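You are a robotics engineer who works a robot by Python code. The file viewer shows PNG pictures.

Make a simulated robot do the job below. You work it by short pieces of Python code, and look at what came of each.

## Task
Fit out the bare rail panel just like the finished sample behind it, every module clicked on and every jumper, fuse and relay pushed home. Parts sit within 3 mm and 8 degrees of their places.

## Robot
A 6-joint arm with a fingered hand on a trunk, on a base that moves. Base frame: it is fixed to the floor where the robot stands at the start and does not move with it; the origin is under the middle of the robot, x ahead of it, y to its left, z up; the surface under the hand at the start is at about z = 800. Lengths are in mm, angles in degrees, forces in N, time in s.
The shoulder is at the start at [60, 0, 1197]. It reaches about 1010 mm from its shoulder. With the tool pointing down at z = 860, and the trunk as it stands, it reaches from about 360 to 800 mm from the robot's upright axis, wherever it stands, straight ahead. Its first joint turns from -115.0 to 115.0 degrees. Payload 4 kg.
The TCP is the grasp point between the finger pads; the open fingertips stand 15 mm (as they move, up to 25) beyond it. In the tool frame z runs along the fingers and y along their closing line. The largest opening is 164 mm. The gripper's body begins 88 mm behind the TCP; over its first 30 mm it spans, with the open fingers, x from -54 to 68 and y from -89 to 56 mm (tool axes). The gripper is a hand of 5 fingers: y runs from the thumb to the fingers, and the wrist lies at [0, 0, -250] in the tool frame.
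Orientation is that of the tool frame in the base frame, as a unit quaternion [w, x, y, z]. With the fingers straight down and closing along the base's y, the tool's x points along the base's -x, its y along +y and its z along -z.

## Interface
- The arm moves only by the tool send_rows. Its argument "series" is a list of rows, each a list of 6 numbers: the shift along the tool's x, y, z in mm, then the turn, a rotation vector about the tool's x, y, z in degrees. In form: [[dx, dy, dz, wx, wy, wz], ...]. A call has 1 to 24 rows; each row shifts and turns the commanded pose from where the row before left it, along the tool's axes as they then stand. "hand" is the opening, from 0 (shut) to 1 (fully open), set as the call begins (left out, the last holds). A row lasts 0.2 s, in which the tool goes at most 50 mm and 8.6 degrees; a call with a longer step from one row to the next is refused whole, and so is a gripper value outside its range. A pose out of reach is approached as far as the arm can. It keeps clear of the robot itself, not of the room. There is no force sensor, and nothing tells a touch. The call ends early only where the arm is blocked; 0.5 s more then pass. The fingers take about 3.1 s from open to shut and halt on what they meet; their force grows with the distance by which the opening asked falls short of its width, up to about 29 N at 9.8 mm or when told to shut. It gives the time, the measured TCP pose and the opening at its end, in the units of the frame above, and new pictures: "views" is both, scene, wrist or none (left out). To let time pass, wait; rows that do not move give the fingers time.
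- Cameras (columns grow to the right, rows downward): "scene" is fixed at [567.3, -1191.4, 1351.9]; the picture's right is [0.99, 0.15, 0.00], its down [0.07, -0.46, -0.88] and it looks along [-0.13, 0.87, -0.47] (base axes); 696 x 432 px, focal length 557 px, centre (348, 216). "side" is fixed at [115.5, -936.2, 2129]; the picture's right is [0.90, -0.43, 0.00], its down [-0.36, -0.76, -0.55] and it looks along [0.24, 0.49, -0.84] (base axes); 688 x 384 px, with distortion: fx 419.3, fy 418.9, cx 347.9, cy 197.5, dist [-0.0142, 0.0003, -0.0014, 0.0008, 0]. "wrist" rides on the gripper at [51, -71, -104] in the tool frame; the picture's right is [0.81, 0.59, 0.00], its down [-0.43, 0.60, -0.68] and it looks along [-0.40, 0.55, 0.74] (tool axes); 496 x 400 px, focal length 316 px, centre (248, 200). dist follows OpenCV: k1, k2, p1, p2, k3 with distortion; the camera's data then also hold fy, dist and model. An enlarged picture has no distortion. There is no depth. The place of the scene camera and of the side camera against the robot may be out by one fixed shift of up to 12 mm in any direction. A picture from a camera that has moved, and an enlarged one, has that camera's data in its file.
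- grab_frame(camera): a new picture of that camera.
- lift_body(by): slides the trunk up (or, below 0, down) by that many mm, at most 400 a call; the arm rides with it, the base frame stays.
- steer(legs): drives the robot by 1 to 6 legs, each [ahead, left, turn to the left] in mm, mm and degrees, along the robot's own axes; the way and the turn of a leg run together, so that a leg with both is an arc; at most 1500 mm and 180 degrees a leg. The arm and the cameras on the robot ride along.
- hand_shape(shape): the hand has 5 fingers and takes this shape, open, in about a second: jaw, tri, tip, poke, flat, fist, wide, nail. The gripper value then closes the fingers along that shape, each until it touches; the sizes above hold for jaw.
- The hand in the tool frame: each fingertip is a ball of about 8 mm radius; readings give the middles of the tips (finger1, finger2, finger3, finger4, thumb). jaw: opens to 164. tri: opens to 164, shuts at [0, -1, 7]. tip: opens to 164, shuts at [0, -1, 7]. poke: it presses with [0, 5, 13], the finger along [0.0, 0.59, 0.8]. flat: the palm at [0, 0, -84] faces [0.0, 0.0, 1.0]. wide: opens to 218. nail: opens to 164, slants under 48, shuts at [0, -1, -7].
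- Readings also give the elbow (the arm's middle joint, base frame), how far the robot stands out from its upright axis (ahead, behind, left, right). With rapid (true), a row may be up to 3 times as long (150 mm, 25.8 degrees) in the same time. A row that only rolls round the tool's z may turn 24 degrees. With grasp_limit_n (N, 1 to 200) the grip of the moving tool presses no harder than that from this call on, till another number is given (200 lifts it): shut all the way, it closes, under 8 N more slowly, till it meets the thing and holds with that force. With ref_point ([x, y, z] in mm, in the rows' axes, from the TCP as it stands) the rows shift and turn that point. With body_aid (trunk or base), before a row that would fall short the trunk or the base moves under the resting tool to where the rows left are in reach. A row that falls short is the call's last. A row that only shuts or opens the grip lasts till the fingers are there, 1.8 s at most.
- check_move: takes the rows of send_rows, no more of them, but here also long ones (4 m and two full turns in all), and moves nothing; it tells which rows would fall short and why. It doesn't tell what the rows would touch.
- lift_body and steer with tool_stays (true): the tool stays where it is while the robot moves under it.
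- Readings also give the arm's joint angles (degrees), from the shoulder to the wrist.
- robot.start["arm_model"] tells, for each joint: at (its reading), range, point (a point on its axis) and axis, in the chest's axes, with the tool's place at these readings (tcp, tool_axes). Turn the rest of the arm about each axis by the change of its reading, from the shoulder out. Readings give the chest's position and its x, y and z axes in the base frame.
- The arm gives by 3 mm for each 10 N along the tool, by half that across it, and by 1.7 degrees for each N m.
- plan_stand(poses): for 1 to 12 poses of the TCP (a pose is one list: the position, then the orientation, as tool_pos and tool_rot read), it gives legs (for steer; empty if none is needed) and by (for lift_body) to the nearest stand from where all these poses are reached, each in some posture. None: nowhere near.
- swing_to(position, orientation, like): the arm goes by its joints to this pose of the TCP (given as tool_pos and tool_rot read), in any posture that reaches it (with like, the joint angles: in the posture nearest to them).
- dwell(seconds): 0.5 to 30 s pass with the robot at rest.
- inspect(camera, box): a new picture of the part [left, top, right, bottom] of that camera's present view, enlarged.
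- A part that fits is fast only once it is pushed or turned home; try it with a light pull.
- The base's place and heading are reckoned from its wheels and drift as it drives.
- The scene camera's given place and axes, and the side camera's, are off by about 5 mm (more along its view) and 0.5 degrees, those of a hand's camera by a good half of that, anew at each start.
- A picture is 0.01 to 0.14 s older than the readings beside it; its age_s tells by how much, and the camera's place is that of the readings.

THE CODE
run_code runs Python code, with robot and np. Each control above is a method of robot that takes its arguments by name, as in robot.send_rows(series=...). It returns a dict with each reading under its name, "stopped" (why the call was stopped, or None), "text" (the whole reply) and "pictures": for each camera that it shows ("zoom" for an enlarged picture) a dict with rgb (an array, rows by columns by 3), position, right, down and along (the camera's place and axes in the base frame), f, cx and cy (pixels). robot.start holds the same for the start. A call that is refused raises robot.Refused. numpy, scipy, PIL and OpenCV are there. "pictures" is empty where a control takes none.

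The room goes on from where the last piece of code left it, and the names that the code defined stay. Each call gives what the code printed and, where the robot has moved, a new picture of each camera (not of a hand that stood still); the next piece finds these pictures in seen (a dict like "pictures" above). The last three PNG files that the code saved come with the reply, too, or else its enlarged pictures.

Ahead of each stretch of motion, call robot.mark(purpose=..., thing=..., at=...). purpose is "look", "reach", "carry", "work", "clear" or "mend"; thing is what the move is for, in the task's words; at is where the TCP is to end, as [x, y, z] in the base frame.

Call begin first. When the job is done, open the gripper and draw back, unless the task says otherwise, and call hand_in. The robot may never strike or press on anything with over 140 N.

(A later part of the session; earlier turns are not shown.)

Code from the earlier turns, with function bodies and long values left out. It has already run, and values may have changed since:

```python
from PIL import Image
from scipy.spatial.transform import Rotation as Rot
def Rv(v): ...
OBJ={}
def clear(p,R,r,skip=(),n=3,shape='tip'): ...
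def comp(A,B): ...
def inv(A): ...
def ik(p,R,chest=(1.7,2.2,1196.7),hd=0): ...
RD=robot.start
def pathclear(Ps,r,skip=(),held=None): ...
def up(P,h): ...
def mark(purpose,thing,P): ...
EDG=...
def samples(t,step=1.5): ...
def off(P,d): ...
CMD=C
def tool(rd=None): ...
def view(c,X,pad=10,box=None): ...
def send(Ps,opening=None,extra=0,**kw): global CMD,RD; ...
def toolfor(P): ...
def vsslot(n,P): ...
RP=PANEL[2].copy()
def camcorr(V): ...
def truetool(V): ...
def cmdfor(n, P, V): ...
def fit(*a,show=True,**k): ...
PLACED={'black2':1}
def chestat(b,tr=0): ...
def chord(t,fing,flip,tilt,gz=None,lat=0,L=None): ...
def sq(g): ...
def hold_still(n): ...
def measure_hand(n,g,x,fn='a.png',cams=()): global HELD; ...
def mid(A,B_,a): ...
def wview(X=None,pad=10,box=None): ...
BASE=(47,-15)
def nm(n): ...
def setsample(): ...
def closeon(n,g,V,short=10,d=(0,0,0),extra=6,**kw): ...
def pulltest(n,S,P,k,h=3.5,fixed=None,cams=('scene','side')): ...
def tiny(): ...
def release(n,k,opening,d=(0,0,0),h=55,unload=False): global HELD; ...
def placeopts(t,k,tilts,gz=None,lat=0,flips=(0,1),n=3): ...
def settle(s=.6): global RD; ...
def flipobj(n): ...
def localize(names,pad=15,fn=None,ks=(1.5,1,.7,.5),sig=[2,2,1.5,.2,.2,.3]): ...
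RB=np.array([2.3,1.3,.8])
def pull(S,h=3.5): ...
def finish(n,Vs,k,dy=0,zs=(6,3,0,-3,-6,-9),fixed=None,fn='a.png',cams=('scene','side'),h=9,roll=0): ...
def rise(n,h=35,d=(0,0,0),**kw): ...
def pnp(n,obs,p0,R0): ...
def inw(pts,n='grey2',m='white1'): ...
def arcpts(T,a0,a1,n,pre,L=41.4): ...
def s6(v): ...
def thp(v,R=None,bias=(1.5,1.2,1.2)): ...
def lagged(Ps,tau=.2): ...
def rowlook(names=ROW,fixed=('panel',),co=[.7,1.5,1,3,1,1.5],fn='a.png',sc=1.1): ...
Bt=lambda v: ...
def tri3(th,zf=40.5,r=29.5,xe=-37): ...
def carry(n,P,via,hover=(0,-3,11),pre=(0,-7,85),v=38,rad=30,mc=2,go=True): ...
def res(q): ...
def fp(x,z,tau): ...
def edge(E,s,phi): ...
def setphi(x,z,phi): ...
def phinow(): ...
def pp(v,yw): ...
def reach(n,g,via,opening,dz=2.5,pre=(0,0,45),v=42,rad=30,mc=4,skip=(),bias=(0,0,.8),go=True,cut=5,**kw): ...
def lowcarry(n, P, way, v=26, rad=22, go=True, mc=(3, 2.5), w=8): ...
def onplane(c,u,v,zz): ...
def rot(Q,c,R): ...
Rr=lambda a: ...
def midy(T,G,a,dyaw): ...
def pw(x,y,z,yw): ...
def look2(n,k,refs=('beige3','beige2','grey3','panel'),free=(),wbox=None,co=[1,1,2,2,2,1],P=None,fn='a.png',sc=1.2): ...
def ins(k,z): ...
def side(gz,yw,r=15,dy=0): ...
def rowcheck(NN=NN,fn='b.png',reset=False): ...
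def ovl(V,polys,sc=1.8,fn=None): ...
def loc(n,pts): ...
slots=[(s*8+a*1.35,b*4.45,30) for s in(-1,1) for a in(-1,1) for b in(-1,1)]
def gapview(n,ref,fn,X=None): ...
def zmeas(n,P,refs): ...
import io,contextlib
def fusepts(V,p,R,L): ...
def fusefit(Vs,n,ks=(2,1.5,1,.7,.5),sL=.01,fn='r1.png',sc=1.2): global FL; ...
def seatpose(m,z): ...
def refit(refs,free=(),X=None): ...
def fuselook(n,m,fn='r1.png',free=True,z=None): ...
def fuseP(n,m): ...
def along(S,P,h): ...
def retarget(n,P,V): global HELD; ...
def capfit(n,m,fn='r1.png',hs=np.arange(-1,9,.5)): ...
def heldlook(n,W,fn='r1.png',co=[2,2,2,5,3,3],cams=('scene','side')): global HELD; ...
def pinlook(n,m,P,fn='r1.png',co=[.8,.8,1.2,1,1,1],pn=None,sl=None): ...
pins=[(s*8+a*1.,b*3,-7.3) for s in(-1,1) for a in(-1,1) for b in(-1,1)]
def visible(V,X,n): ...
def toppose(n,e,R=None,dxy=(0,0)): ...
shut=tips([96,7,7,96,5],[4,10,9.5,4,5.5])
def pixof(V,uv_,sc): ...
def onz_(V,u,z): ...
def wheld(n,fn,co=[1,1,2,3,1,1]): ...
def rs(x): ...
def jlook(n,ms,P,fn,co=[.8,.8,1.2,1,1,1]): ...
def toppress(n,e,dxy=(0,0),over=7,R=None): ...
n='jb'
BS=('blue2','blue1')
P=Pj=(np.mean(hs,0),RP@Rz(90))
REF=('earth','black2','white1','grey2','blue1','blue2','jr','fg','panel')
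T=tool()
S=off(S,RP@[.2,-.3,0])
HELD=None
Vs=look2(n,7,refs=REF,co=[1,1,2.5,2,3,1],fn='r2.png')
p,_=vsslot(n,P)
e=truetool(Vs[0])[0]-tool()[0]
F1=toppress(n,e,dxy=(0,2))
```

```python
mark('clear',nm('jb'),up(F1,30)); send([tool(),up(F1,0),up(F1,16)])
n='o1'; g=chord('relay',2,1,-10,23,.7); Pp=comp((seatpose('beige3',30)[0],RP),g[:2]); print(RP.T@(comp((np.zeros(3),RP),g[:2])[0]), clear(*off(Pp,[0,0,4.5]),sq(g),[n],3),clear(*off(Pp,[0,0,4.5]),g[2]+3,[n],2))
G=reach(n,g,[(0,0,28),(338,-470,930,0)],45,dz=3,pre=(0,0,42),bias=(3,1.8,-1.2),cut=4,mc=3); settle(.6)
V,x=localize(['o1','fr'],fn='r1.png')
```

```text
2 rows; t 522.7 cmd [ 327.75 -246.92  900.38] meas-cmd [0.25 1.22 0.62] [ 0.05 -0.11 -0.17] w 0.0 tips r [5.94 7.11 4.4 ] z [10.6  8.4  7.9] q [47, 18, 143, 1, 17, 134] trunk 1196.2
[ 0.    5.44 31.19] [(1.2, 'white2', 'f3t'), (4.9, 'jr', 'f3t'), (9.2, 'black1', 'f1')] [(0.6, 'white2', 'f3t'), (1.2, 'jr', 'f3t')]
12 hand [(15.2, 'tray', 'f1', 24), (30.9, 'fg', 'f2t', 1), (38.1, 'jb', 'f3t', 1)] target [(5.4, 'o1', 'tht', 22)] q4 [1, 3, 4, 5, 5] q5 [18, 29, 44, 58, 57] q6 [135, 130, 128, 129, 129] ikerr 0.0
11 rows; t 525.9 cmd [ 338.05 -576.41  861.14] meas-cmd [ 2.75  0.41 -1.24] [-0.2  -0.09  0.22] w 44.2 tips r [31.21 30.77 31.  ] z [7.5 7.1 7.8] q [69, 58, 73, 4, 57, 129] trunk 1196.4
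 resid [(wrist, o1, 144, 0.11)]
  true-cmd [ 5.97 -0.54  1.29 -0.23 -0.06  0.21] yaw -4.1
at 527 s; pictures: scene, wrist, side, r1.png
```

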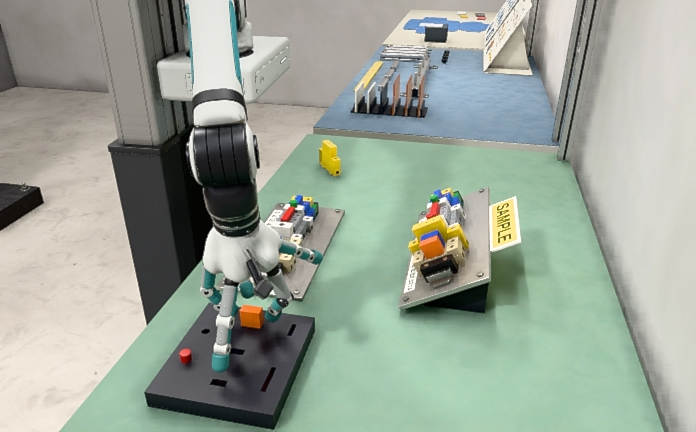

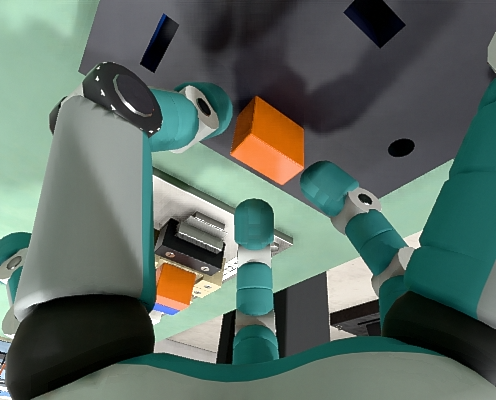

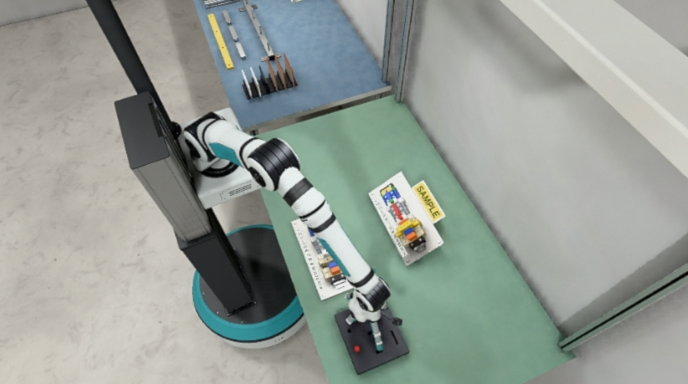

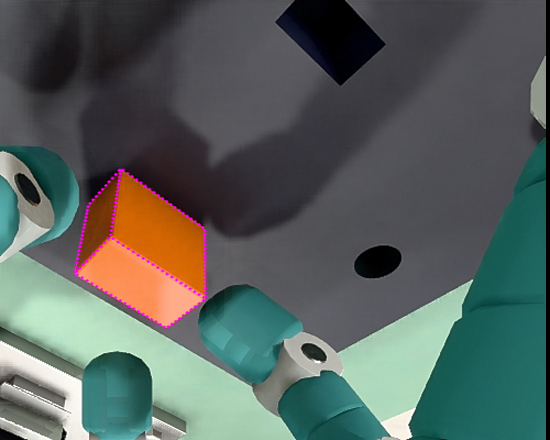

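```python
W=wview(box=[0,0,496,400]); W['cam']=V['cam']; fit([W],{},['o1','black1','o2','panel','beige2'],camsig=[2,2,2,.15,.15,.15],ks=(2.5,2,1.2,.7),show='r'); x=camcorr(W); print(x); V=W
closeon(n,g,V,short=14,extra=5,grasp_limit_n=14); print(RD['fingertips'])
Vs=measure_hand(n,g,x,'r2.png',cams=('scene',)); print(OBJ[n][1])
```

```text
resid [(wrist, o1, 144, 0.2), (wrist, black1, 119, 0.22), (wrist, o2, 51, 0.46), (wrist, panel, 121, 1.02), (wrist, beige2, 98, 0.31)]
[ 5.56  0.23  0.31 -0.36 -0.09  0.44]
  corr [-2.63  1.38 -4.51]
1 rows; t 527.0 cmd [ 335.52 -574.85  856.63] meas-cmd [ 1.38 -1.25 -3.23] [ 0.04  0.05 -0.07] w 44.2 tips r [31.21 30.77 31.  ] z [7.5 7.1 7.8] q [69, 59, 73, 5, 57, 129] trunk 1196.4
6 rows; t 529.0 cmd [ 335.52 -574.85  856.63] meas-cmd [ 2.28 -1.45 -2.23] [ 0.01 -0.14  0.23] w 28.3 tips r [23.09 11.93 20.51] z [5.9 2.1 5. ] q [69, 59, 73, 5, 57, 129] trunk 1196.4
[[90.2, -28.6, 3.7], [12.2, 19.6, 5.9], [-6.8, 9.8, 2.1], [-96.2, -29.8, 2.8], [-0.5, -20.5, 5.0]]
 resid [(wrist, o1, 85, 0.17), (scene, o1, 84, 0.16)]
  in hand vs plan: shift [-3.78  3.41  0.07] turn [ 2.15 -2.77  2.03]
[ 338.21 -575.63  825.86]
at 529 s; pictures: scene, wrist, side, r2.png
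```

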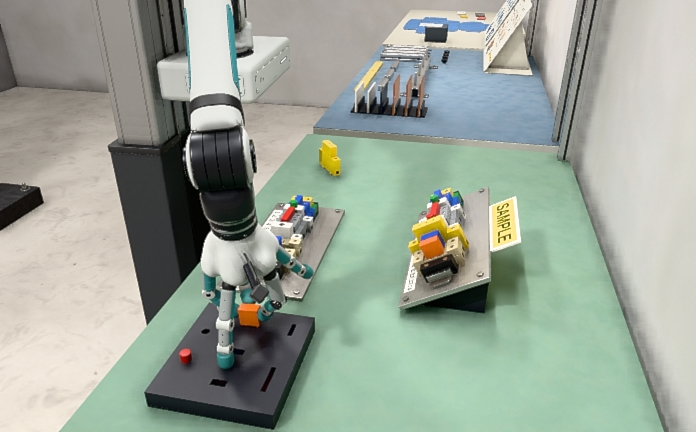

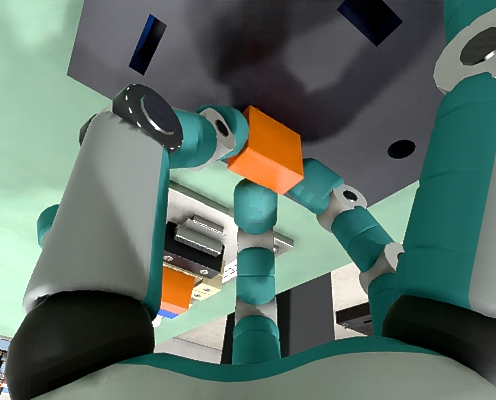

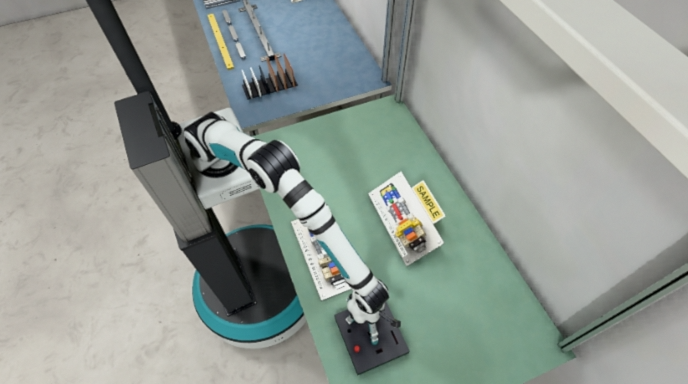

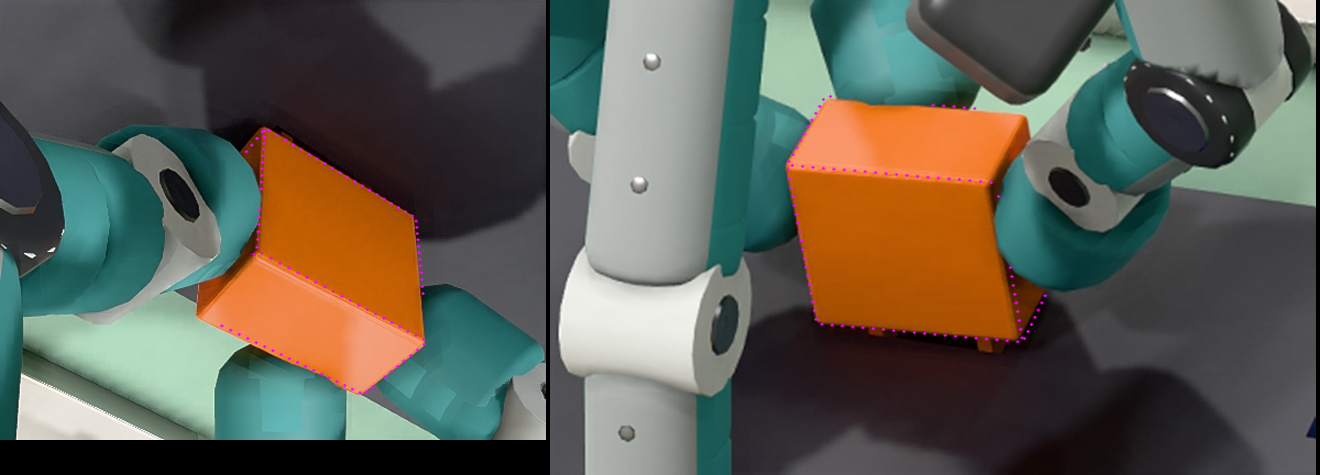

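```python
W=wview(box=[0,0,496,400]); d=np.array(RD['tool_pos'])-CMD[0]+[2.6,.5,1.5]-camcorr(W)[:3]; W['cam']=(W['cam'][0]+d,W['cam'][1]); fit([W],{},['black1','o2','beige2'],camsig=[1,1,1,.1,.1,.1],ks=(2,1.2,.7),show='r'); print(camcorr(W))
EDG['relay']=EDG['relay0']; OBJ[n][1]=OBJ[n][1]+[0,-2.5,2]
Vs=heldlook(n,W,'r1.png',co=[1.5,2.5,2.5,4,2,2]); Tt=truetool(W); print('tips',((Tt[0]+np.array(RD['fingertips'])[[1,2,4]]@Tt[1].T-OBJ[n][1])@OBJ[n][2]).round(1))
```

```text
resid [(wrist, black1, 101, 0.26), (wrist, o2, 47, 0.42), (wrist, beige2, 93, 0.38)]
[ 4.59 -0.9  -0.75 -0.01 -0.15  0.24]
 resid [(wrist, o1, 91, 0.11), (scene, o1, 83, 0.15)]
   [ 339.67 -579.25  829.03] [ 3.96 -4.   -0.46]
tips [[-20.8   0.8  21.5]
 [ -5.1  15.1  25.9]
 [ 21.2  -0.1  19.5]]
at 529 s; pictures: r1.png
```

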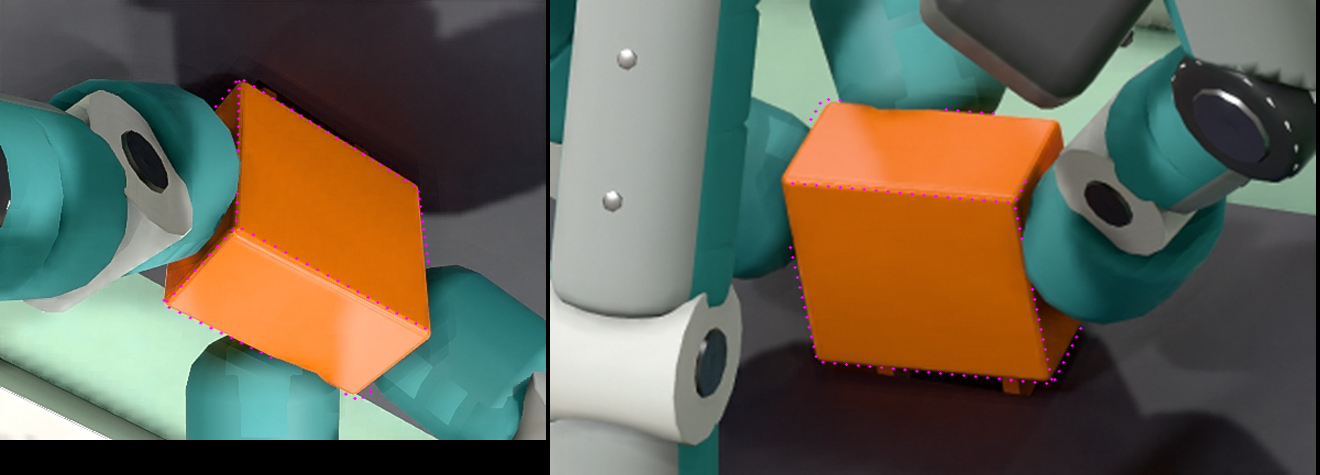

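```python
T=tool(); Pr=(seatpose('beige3',30)[0],RP.copy()); mark('carry',nm(n),off(toolfor(Pr),-RB))
send([T]+[up(T,h) for h in (0.5,3,8,16,28,42,52,56)],grasp_limit_n=12.5); settle(.5); print(RD['fingertips'])
W=wview(box=[0,0,496,400]); d=np.array(RD['tool_pos'])-CMD[0]+[2.3,.5,1.5]-camcorr(W)[:3]; W['cam']=(W['cam'][0]+d,W['cam'][1]); fit([W],{},['black1','o2','beige2'],camsig=[1,1,1,.1,.1,.1],ks=(2,1.2,.7),show='r'); print(camcorr(W))
OBJ[n][1:]=comp(truetool(W),HELD[1]); Vs=heldlook(n,W,'r2.png',co=[1.5,2,2,5,3,3]); Tt=truetool(W); print('tips',((Tt[0]+np.array(RD['fingertips'])[[1,2,4]]@Tt[1].T-OBJ[n][1])@OBJ[n][2]).round(1))
for rl in (0,4,7,10):
    Q=(Pr[0]+[0,0,5.3],RP@Rv([rl,0,0])); Q=(Q[0]-(Q[1]@[0,0,-7.3]-RP@[0,0,-7.3]),Q[1]); Gq=toolfor(Q); print(rl,clear(*Gq,RD['fingertips'],[n],3),clear(*Gq,26.5,[n],3),ik(*Gq,chestat(BASE))[0])
```

```text
8 rows; t 531.0 cmd [ 335.52 -574.85  912.63] meas-cmd [ 1.98  1.35 -1.83] [ 0.1  -0.07  0.24] w 28.9 tips r [22.62 10.71 20.51] z [6.2 2.  5. ] q [69, 52, 75, 4, 61, 130] trunk 1196.4
[[88.7, -28.8, 4.2], [13.7, 18.0, 6.2], [-5.8, 9.0, 2.0], [-98.0, -31.6, 1.8], [-0.3, -20.6, 6.1]]
 resid [(wrist, black1, 106, 0.19), (wrist, o2, 52, 0.24), (wrist, beige2, 92, 0.55)]
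[ 3.34  1.29 -0.21 -0.03 -0.    0.05]
 resid [(wrist, o1, 93, 0.06), (scene, o1, 83, 0.22)]
   [ 338.62 -577.21  884.48] [ 3.64 -3.34  1.92]
tips [[-20.3  -0.1  21.8]
 [ -4.6  14.2  26.9]
 [ 20.7  -1.   19.7]]
0 [(0.1, 'white2', 'f3t'), (4.4, 'jr', 'f3t'), (9.9, 'o2', 'f1')] [(-3.1, 'jr', 'f3t'), (-2.7, 'white2', 'f3t'), (5.2, 'grey1', 'f3t')] [ 59.  34. 120.   3.  33. 144.]
4 [(1.1, 'white2', 'f3t'), (7.4, 'jr', 'f3t'), (7.6, 'black1', 'f1')] [(-1.9, 'jr', 'f3t'), (-0.9, 'white2', 'f3t'), (7.3, 'grey1', 'f3t')] [ 60.  36. 117.   6.  38. 140.]
7 [(1.8, 'white2', 'f3t'), (4.1, 'black1', 'f1'), (9.6, 'jr', 'f3t')] [(-0.5, 'jr', 'f3t'), (0.5, 'white2', 'f3t'), (8.8, 'grey1', 'f3t')] [ 61.  37. 115.   7.  41. 138.]
10 [(1.2, 'black1', 'f1'), (2.4, 'white2', 'f3t'), (7.3, 'stopN', 'f1')] [(1.2, 'jr', 'f3t'), (1.7, 'white2', 'f3t'), (10.4, 'grey1', 'f3t')] [ 62.  39. 112.   9.  45. 136.]
at 532 s; pictures: scene, wrist, side, r2.png
```

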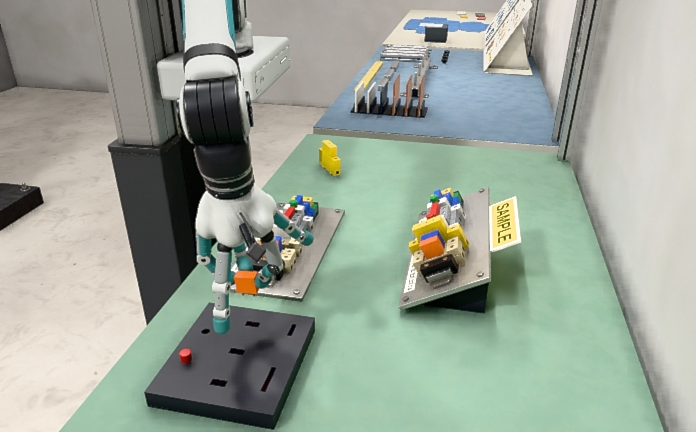

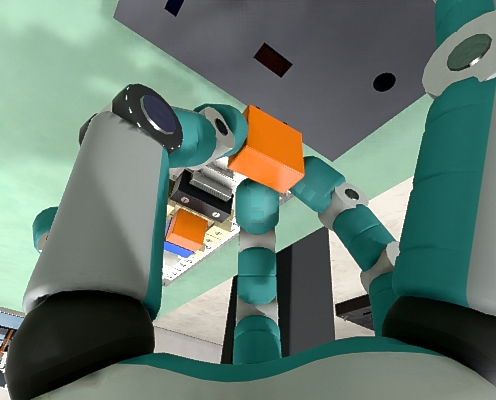

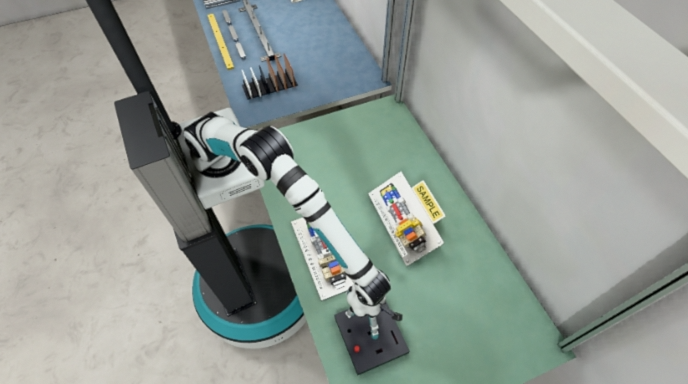

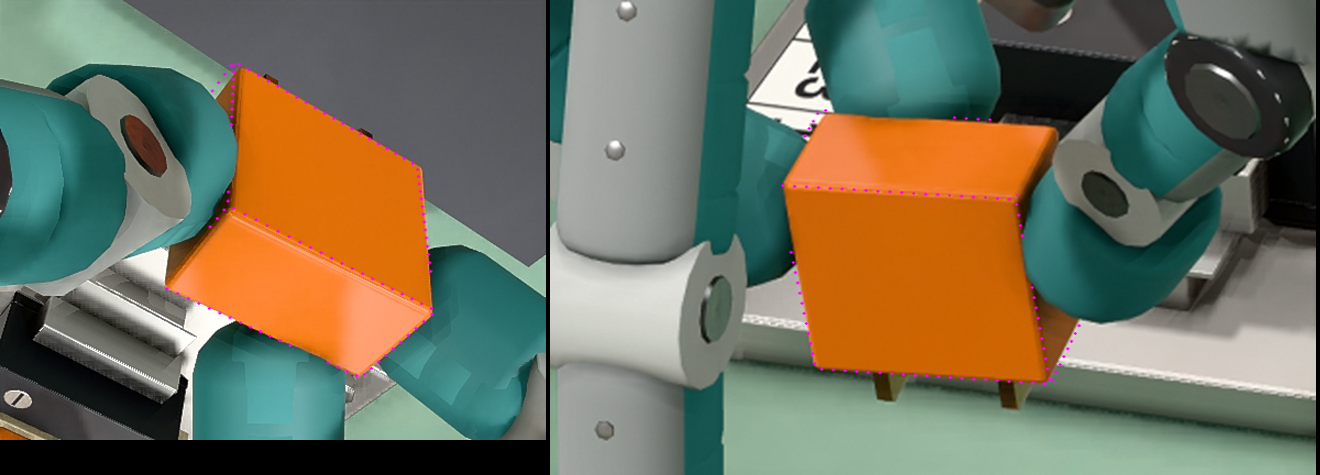

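```python
Rq=RP@Rv([7,0,0]); P=(Pr[0]-(Rq@[0,0,-7.3]-RP@[0,0,-7.3]),Rq)
lowcarry(n,P,[('r',12,-140,68),('r',0,-12,62),('r',0,-2.5,42),('r',0,-2.5,17)],v=30,rad=20,mc=(3,2))
REF=('beige3','white2','rb','beige1','grey1','jr','panel')
Vs=look2(n,10,refs=REF,co=[2,2,2,2,2,2],fn='r1.png'); vsslot(n,P); print(RD['fingertips'])
```

```text
11 hand [(14.0, 'white2', 'tht', 23), (14.4, 'rb', 'tht', 22), (16.0, 'black1', 'f1', 23), (16.8, 'o2', 'f1', 23)] part [(6.6, 'white2', 24), (8.5, 'beige3', 24), (10.9, 'rb', 16), (20.0, 'beige1', 24)] q5 [61, 59, 46, 43] q6 [130, 135, 138, 137] ikerr 0.0
10 rows; t 533.9 cmd [ 323.33 -367.38  883.68] meas-cmd [-0.53  0.88 -0.78] [ 0.15 -0.03 -0.17] w 28.7 tips r [21.98 13.   20.6 ] z [6.  0.8 6.1] q [61, 36, 114, 7, 42, 137] trunk 1196.7
  true-cmd [ 2.16 -0.03  0.6   0.05 -0.2  -0.  ]
   o1 vs place [-0.82 -0.95 16.12] [-0.99  1.86 -0.52]
[[88.7, -28.8, 4.2], [12.9, 17.8, 6.0], [-6.6, 11.2, 0.8], [-98.0, -31.6, 1.8], [-0.3, -20.6, 6.1]]
at 534 s; pictures: scene, wrist, side, r1.png
```

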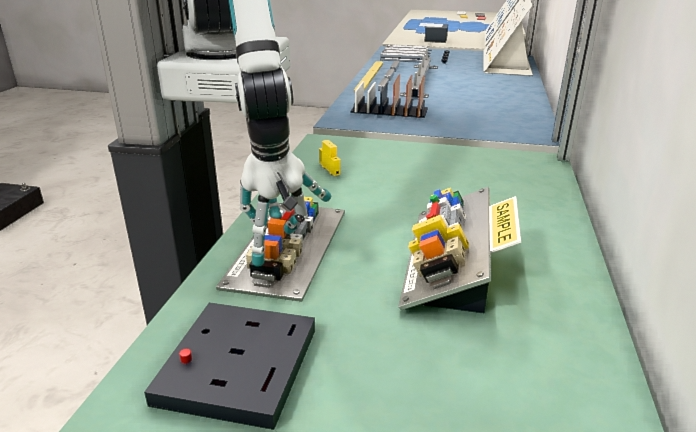

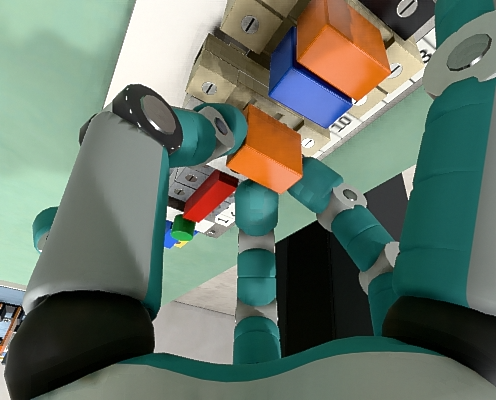

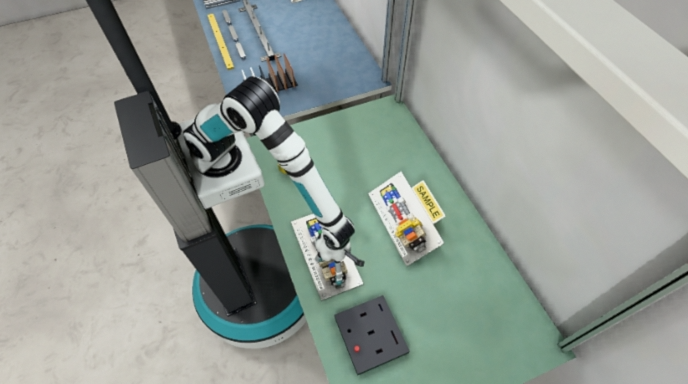

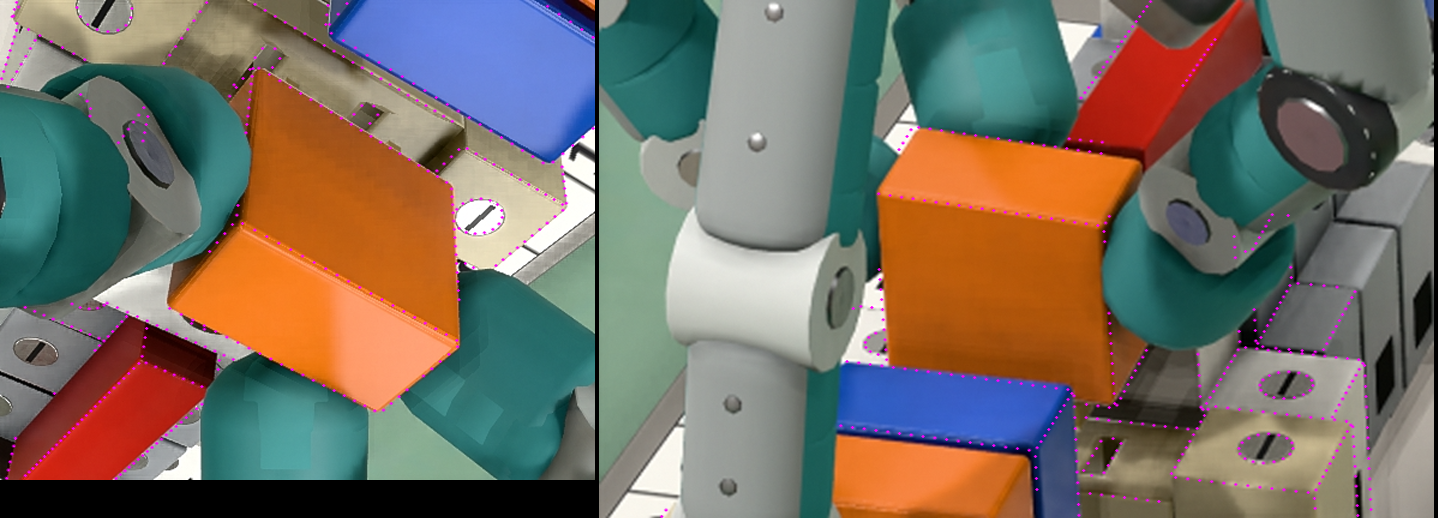

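```python
mark('work',nm(n),toolfor(P))
S=cmdfor(n,off(P,RP@[-.3,0,0]),Vs[0]); HELD=(n,comp(inv(S),P)); T=tool(); send([T,((T[0]+S[0]+[0,0,11])/2,S[1]),up(S,10.5)]); OBJ[n][1:]=up(P,10.5)
def pinlook2(n,m,fn,co=[.8,.8,1.2,1,1,1]):
    b=io.StringIO()
    with contextlib.redirect_stdout(b): Vs=look2(n,0,refs=REF,co=co,fn=None)
    A=loc(n,pins); B=loc(m,slots); print('   blades vs slots',[((A[4*i:4*i+4].mean(0)-B[4*i:4*i+4].mean(0))@RP).round(1) for i in(0,1)],Rot.from_matrix(RP.T@OBJ[n][2]).as_euler('xyz',degrees=True),'true-cmd',camcorr(Vs[0])[:3])
    Vp=view('scene',np.vstack([A,B,loc(n,[(0,0,10)])]),9); Wz=wview(np.vstack([A,B]),7); Wz['cam']=Vs[0]['cam']; E=loc(n,samples('relay',2.5)[0])
    ims=[ovl(V,[(A,(255,0,255)),(B,(0,255,255)),(E,(255,255,255))],s) for V,s in((Wz,1.25),(Vp,1.15))]; h=max(i.shape[0] for i in ims); Image.fromarray(np.hstack([np.pad(i,((0,h-i.shape[0]),(0,4),(0,0))) for i in ims])).save(fn); return Vs,(A.mean(0)-B.mean(0))@RP
Vs,b=pinlook2(n,'beige3','r2.png')
```

```text
2 rows; t 535.3 cmd [ 322.98 -364.96  878.38] meas-cmd [0.72 0.16 0.02] [ 0.13 -0.06  0.04] w 27.7 tips r [21.98 13.02 20.6 ] z [6.  2.4 6.1] q [62, 36, 114, 9, 42, 133] trunk 1196.7
   blades vs slots [array([-0.2, -0.5,  3.7]), array([-0.2, -0.5,  3.6])] [6.11 0.11 0.35] true-cmd [ 2.8  -0.6   1.27]
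at 535 s; pictures: scene, wrist, side, r2.png
```

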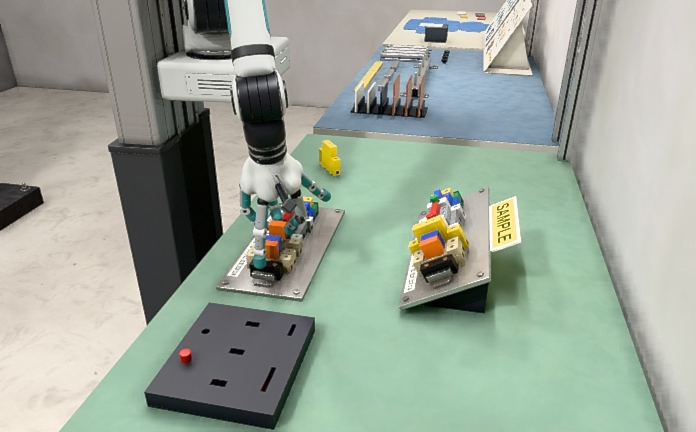

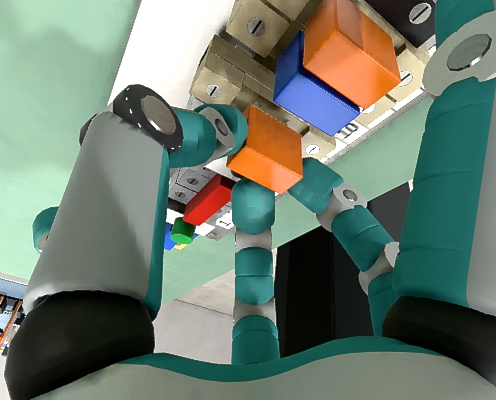

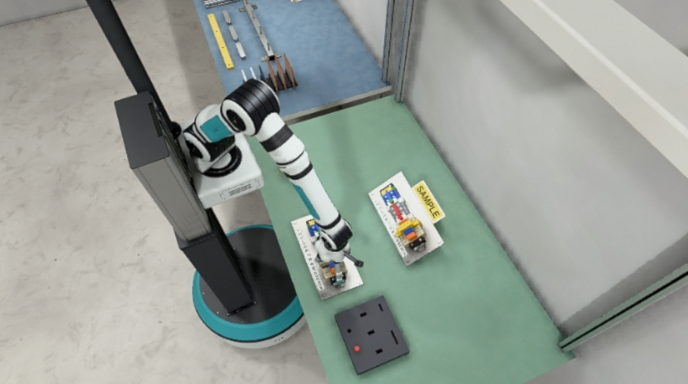

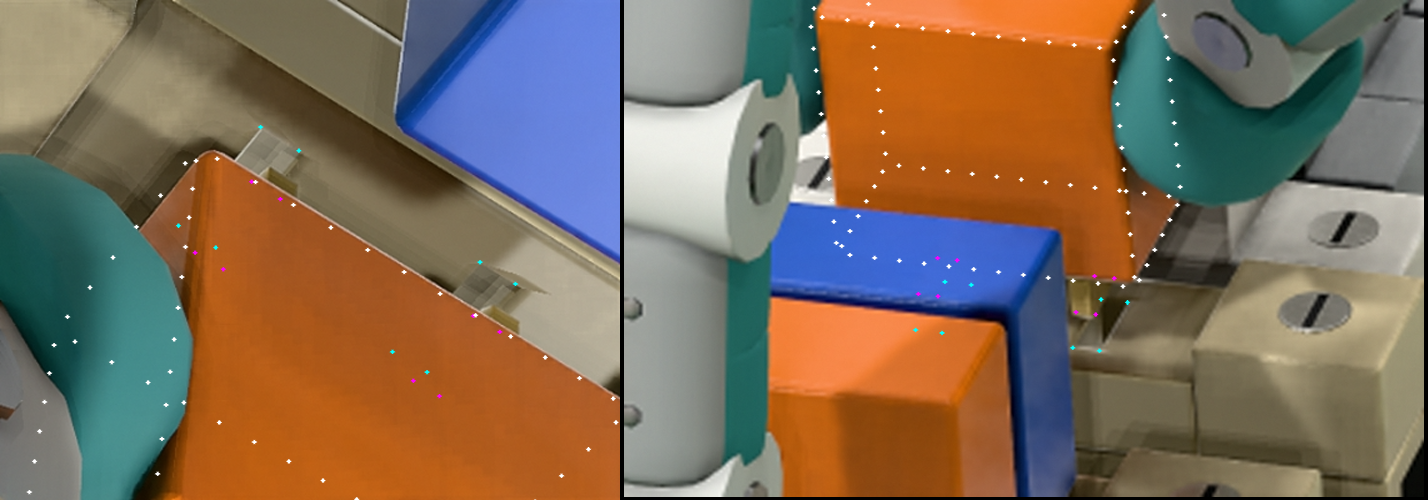

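```python
S=off(S,RP@[.45,.95,0]); send([tool()]+[up(S,z) for z in (10,8.4,6.8,5)]); OBJ[n][1:]=up(P,5.5)
Vs,b=pinlook2(n,'beige3','r1.png',co=[.8,.8,2,2,1,1]); print(RD['fingertips'])
```

```text
4 rows; t 536.4 cmd [ 323.48 -364.04  872.88] meas-cmd [-0.08  1.14  0.02] [ 0.13 -0.06  0.04] w 27.8 tips r [21.98 13.65 20.6 ] z [6.  2.3 6.1] q [62, 37, 115, 9, 41, 133] trunk 1196.7
   blades vs slots [array([-0. ,  0.8, -1.5]), array([-0. ,  0.9, -2. ])] [5.78 1.39 0.59] true-cmd [2.43 0.69 1.04]
[[88.7, -28.8, 4.2], [12.9, 17.8, 6.0], [-9.4, 9.9, 2.3], [-98.0, -31.6, 1.8], [-0.3, -20.6, 6.1]]
at 536 s; pictures: scene, wrist, side, r1.png
```

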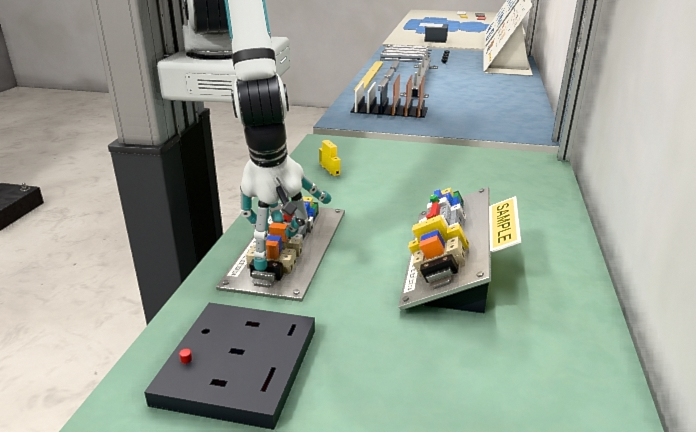

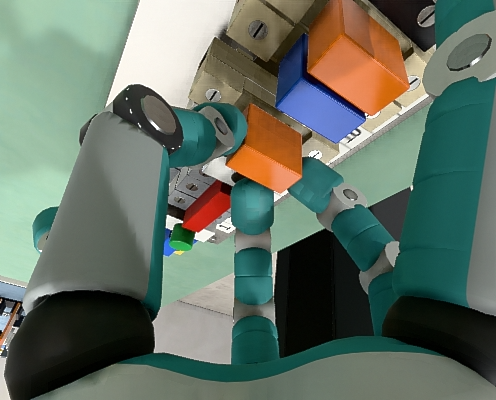

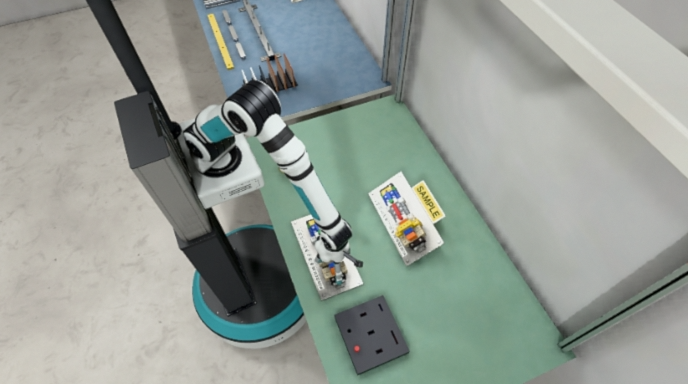

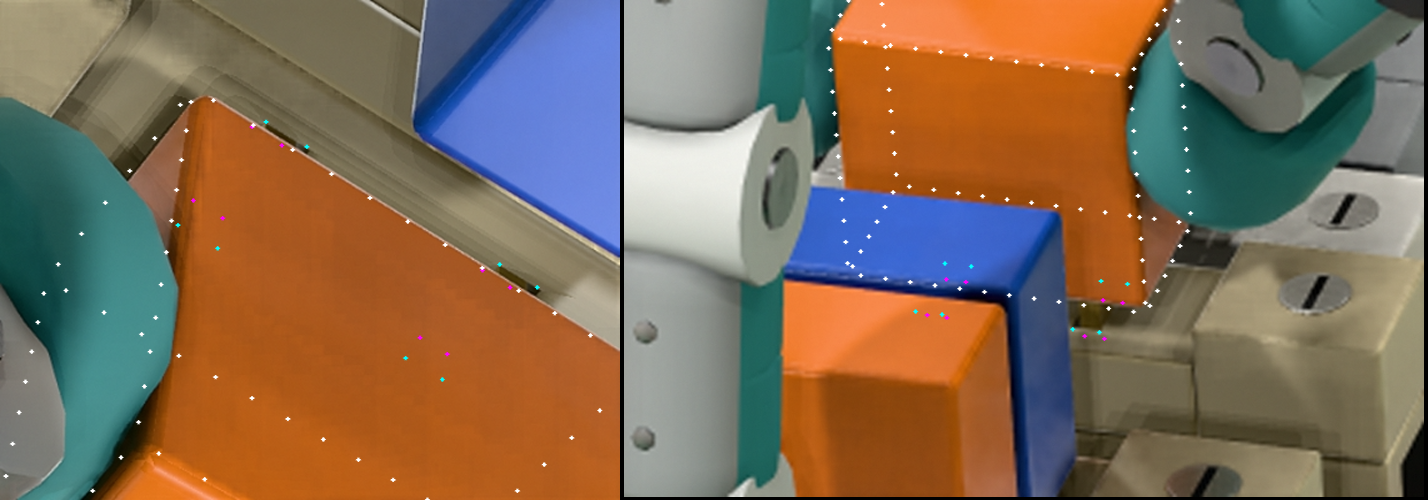

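```python
send([tool(),up(S,4.2)]); send(hold_still(2),opening=36.5,grasp_limit_n=20); HELD=None; PLACED[n]=10; OBJ[n][1:]=up(Pr,0.5)
Vs=look2(n,10,refs=REF,co=[1,1,3,5,2,1],fn='r2.png'); p,_=vsslot(n,Pr); e=truetool(Vs[0])[0]-tool()[0]; print(e)
```

```text
1 rows; t 537.1 cmd [ 323.48 -364.04  872.08] meas-cmd [1.72 0.24 0.42] [ 0.13 -0.06  0.04] w 28.7 tips r [21.98 11.76 20.6 ] z [6.  1.8 6.1] q [62, 37, 115, 9, 41, 133] trunk 1196.7
2 rows; t 538.6 cmd [ 323.48 -364.04  872.08] meas-cmd [1.32 0.94 1.92] [ 0.13 -0.06  0.04] w 35.6 tips r [25.12 22.2  26.5 ] z [6.9 5.1 7.2] q [62, 37, 115, 9, 41, 133] trunk 1196.7
  true-cmd [ 2.79  0.57  1.57  0.1  -0.21  0.19]
   o1 vs place [ 0.55  0.51 -0.49] [ 3.04 -0.6   0.37]
[2.79 0.57 1.57]
at 539 s; pictures: scene, wrist, side, r2.png
```

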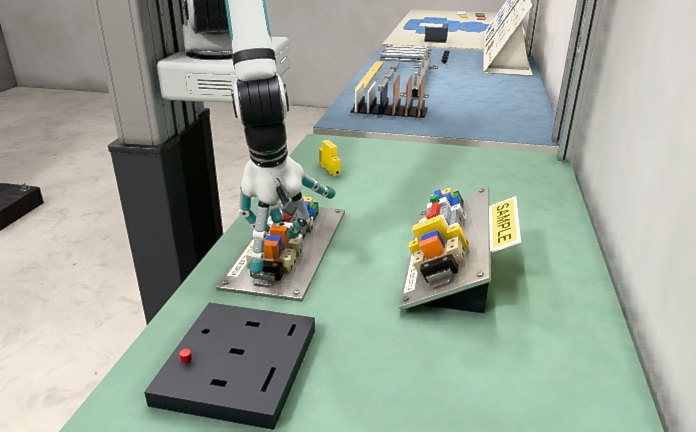

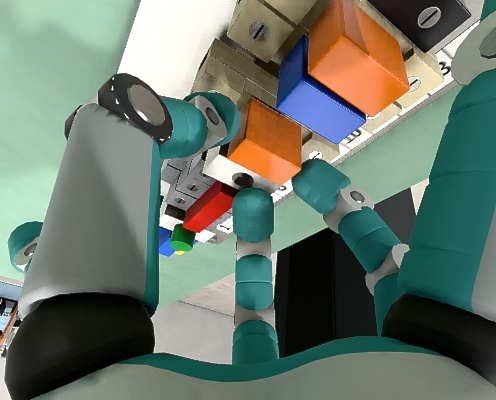

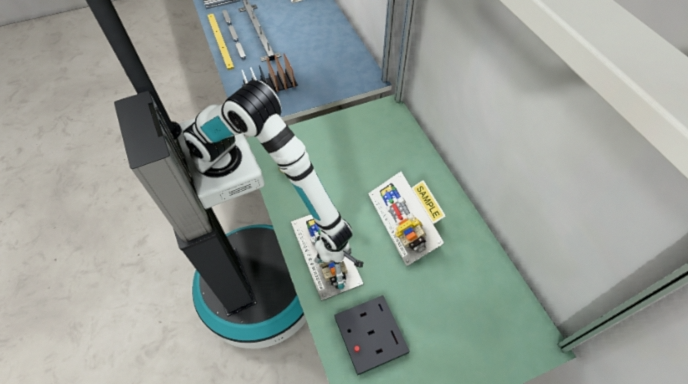

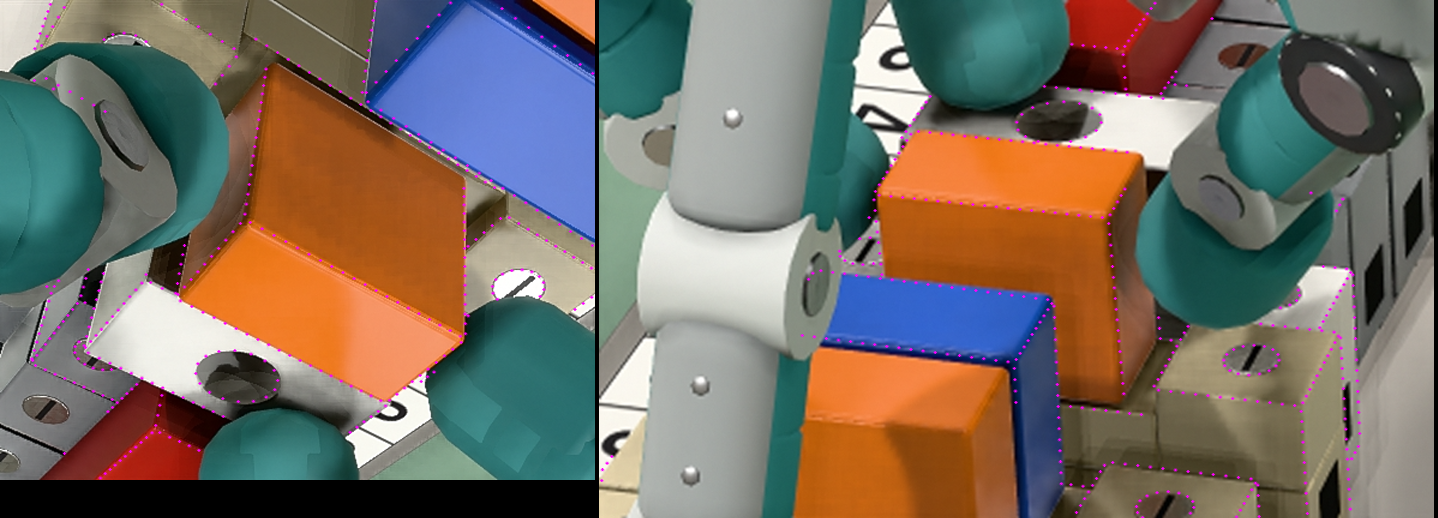

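```python
Rv_=tool()[1]; zc=Rv_[:,2]; Rup=Rv(np.degrees(np.cross(zc,[0,0,-1])))@Rv_; Rup=Rv(np.degrees(np.cross(Rup[:,2],[0,0,-1])))@Rup
OBJ[n][1:]=[Pr[0]+RP@[.4,0,-.3],RP.copy()]; F1=toppose(n,e-[0,0,.7],Rup,dxy=(0,-.5)); print(clear(*off(F1,e),shut,[n],4),ik(*F1,chestat(BASE)))
mark('work',nm(n),F1); T=tool(); Ps=[T,up(T,8),(T[0]*.6+F1[0]*.4+[0,0,13],mid(T,F1,.45)),up(F1,6)]; print(pathclear([off(q,e) for q in Ps[1:]],26))
send(Ps); send(hold_still(1),opening=3,grasp_limit_n=20); send([tool()]+[up(F1,h) for h in (2,-1,-4,-7)])
Vs=look2(n,10,refs=REF,co=None,fn='r1.png'); p,_=vsslot(n,Pr)
```

```text
[(4.1, 'white2', 'f3t'), (13.1, 'jr', 'f3t'), (17.6, 'rb', 'f2t'), (20.7, 'grey1', 'f3t')] (array([ 59.,  30., 126.,  -0.,  25., 145.]), 0.0)
[(6.3, 'o1', 'f2t', 1), (9.0, 'jr', 'f3t', 1), (12.1, 'white2', 'f3t', 2), (17.4, 'rb', 'tht', 1)]
3 rows; t 539.7 cmd [ 321.52 -365.7   889.31] meas-cmd [ 1.88  2.   -0.21] [-0.   -0.   -0.01] w 35.9 tips r [25.12 27.24 26.5 ] z [6.9 7.2 7.2] q [58, 28, 126, 0, 25, 144] trunk 1196.6
1 rows; t 541.4 cmd [ 321.52 -365.7   889.31] meas-cmd [ 1.78  2.1  -0.31] [ 0.1   0.06 -0.1 ] w 0.0 tips r [8.15 7.02 5.4 ] z [ 8.9 10.4  6.2] q [58, 28, 126, 0, 25, 144] trunk 1196.6
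4 rows; t 542.6 cmd [ 321.52 -365.7   876.31] meas-cmd [1.28 3.   8.39] [ 0.1   0.06 -0.01] w 0.0 tips r [7.36 7.02 3.51] z [ 7.4 10.4  6.8] q [58, 29, 125, 0, 24, 145] trunk 1195.6
  true-cmd [2.56 2.8  8.4  0.14 0.02 0.08]
   o1 vs place [ 0.42 -0.24 -0.21] [-0.01  0.28  0.46]
at 543 s; pictures: scene, wrist, side, r1.png
```

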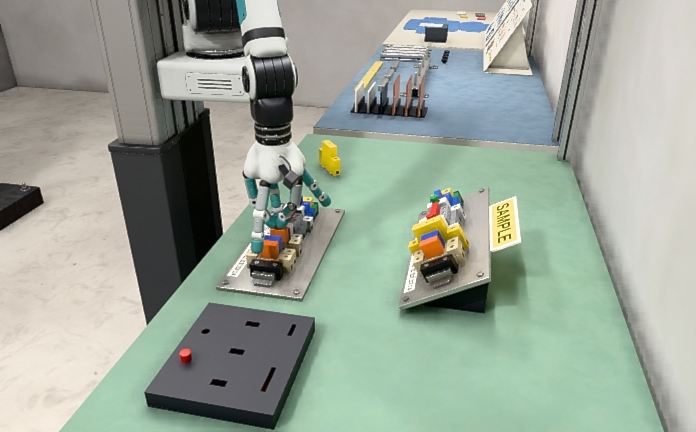

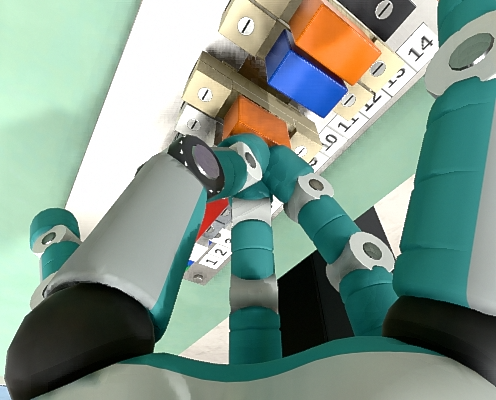

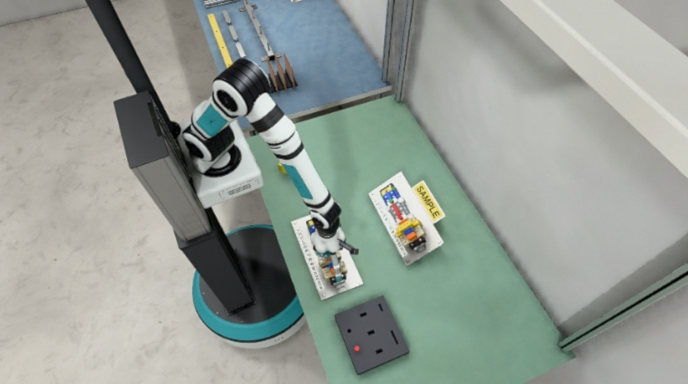

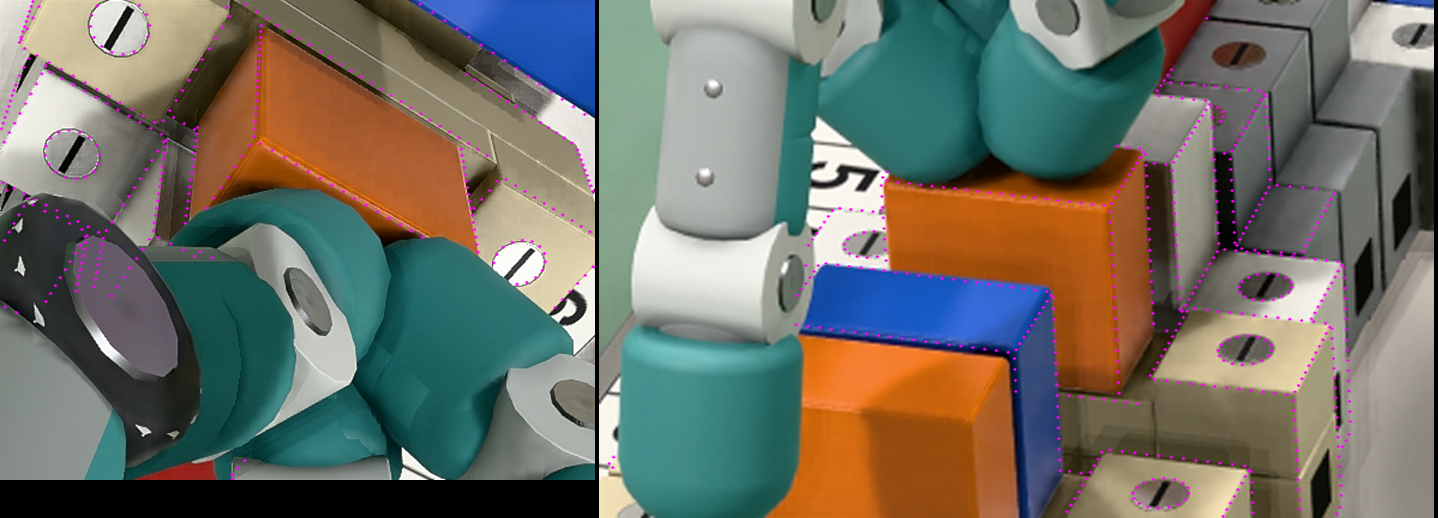

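```python
mark('clear',nm('o1'),up(F1,30)); send([tool(),up(F1,0),up(F1,16)])
n='fr'; OBJ[n][2]=RP.copy(); g=side(10,180,14.5,0)
G=reach(n,g,[(0,0,25),(300,-520,925,0)],31,dz=3,pre=(0,0,40),bias=(4,2.2,-1),cut=4,mc=3); settle(.6)
V,x=localize(['fr'],fn='r2.png',sig=[2,2,1,.1,.1,.1]); print(np.array(RD['tool_pos'])-CMD[0])
```

```text
2 rows; t 543.6 cmd [ 321.52 -365.7   899.31] meas-cmd [ 0.88  1.5  -2.31] [ 0.06 -0.1  -0.01] w 0.0 tips r [8.16 6.45 3.51] z [7.2 9.9 6.8] q [59, 27, 126, 0, 26, 144] trunk 1196.8
18 hand [(5.1, 'tray', 'f2t', 36), (31.1, 'table', 'f2t', 36), (33.5, 'o1', 'f3t', 1)] target [(4.5, 'fr', 'f3t', 33)] q4 [0, 0, 0, 0, 0, 0, 0] q5 [27, 33, 37, 42, 47, 53, 52] q6 [145, 128, 100, 73, 47, 21, 18] ikerr 0.0
17 rows; t 547.4 cmd [ 271.45 -668.31  846.93] meas-cmd [-1.05  1.41 -1.83] [ 0.11 -0.    0.02] w 30.4 tips r [23.68 23.52 23.5 ] z [6.7 6.7 7.2] q [76, 63, 64, 0, 51, 17] trunk 1196.6
 resid [(wrist, fr, 33, 0.11)]
  true-cmd [ 3.39  2.22  0.44 -0.    0.    0.  ] yaw -3.5
[-0.95  1.41 -1.93]
at 548 s; pictures: scene, wrist, side, r2.png
```

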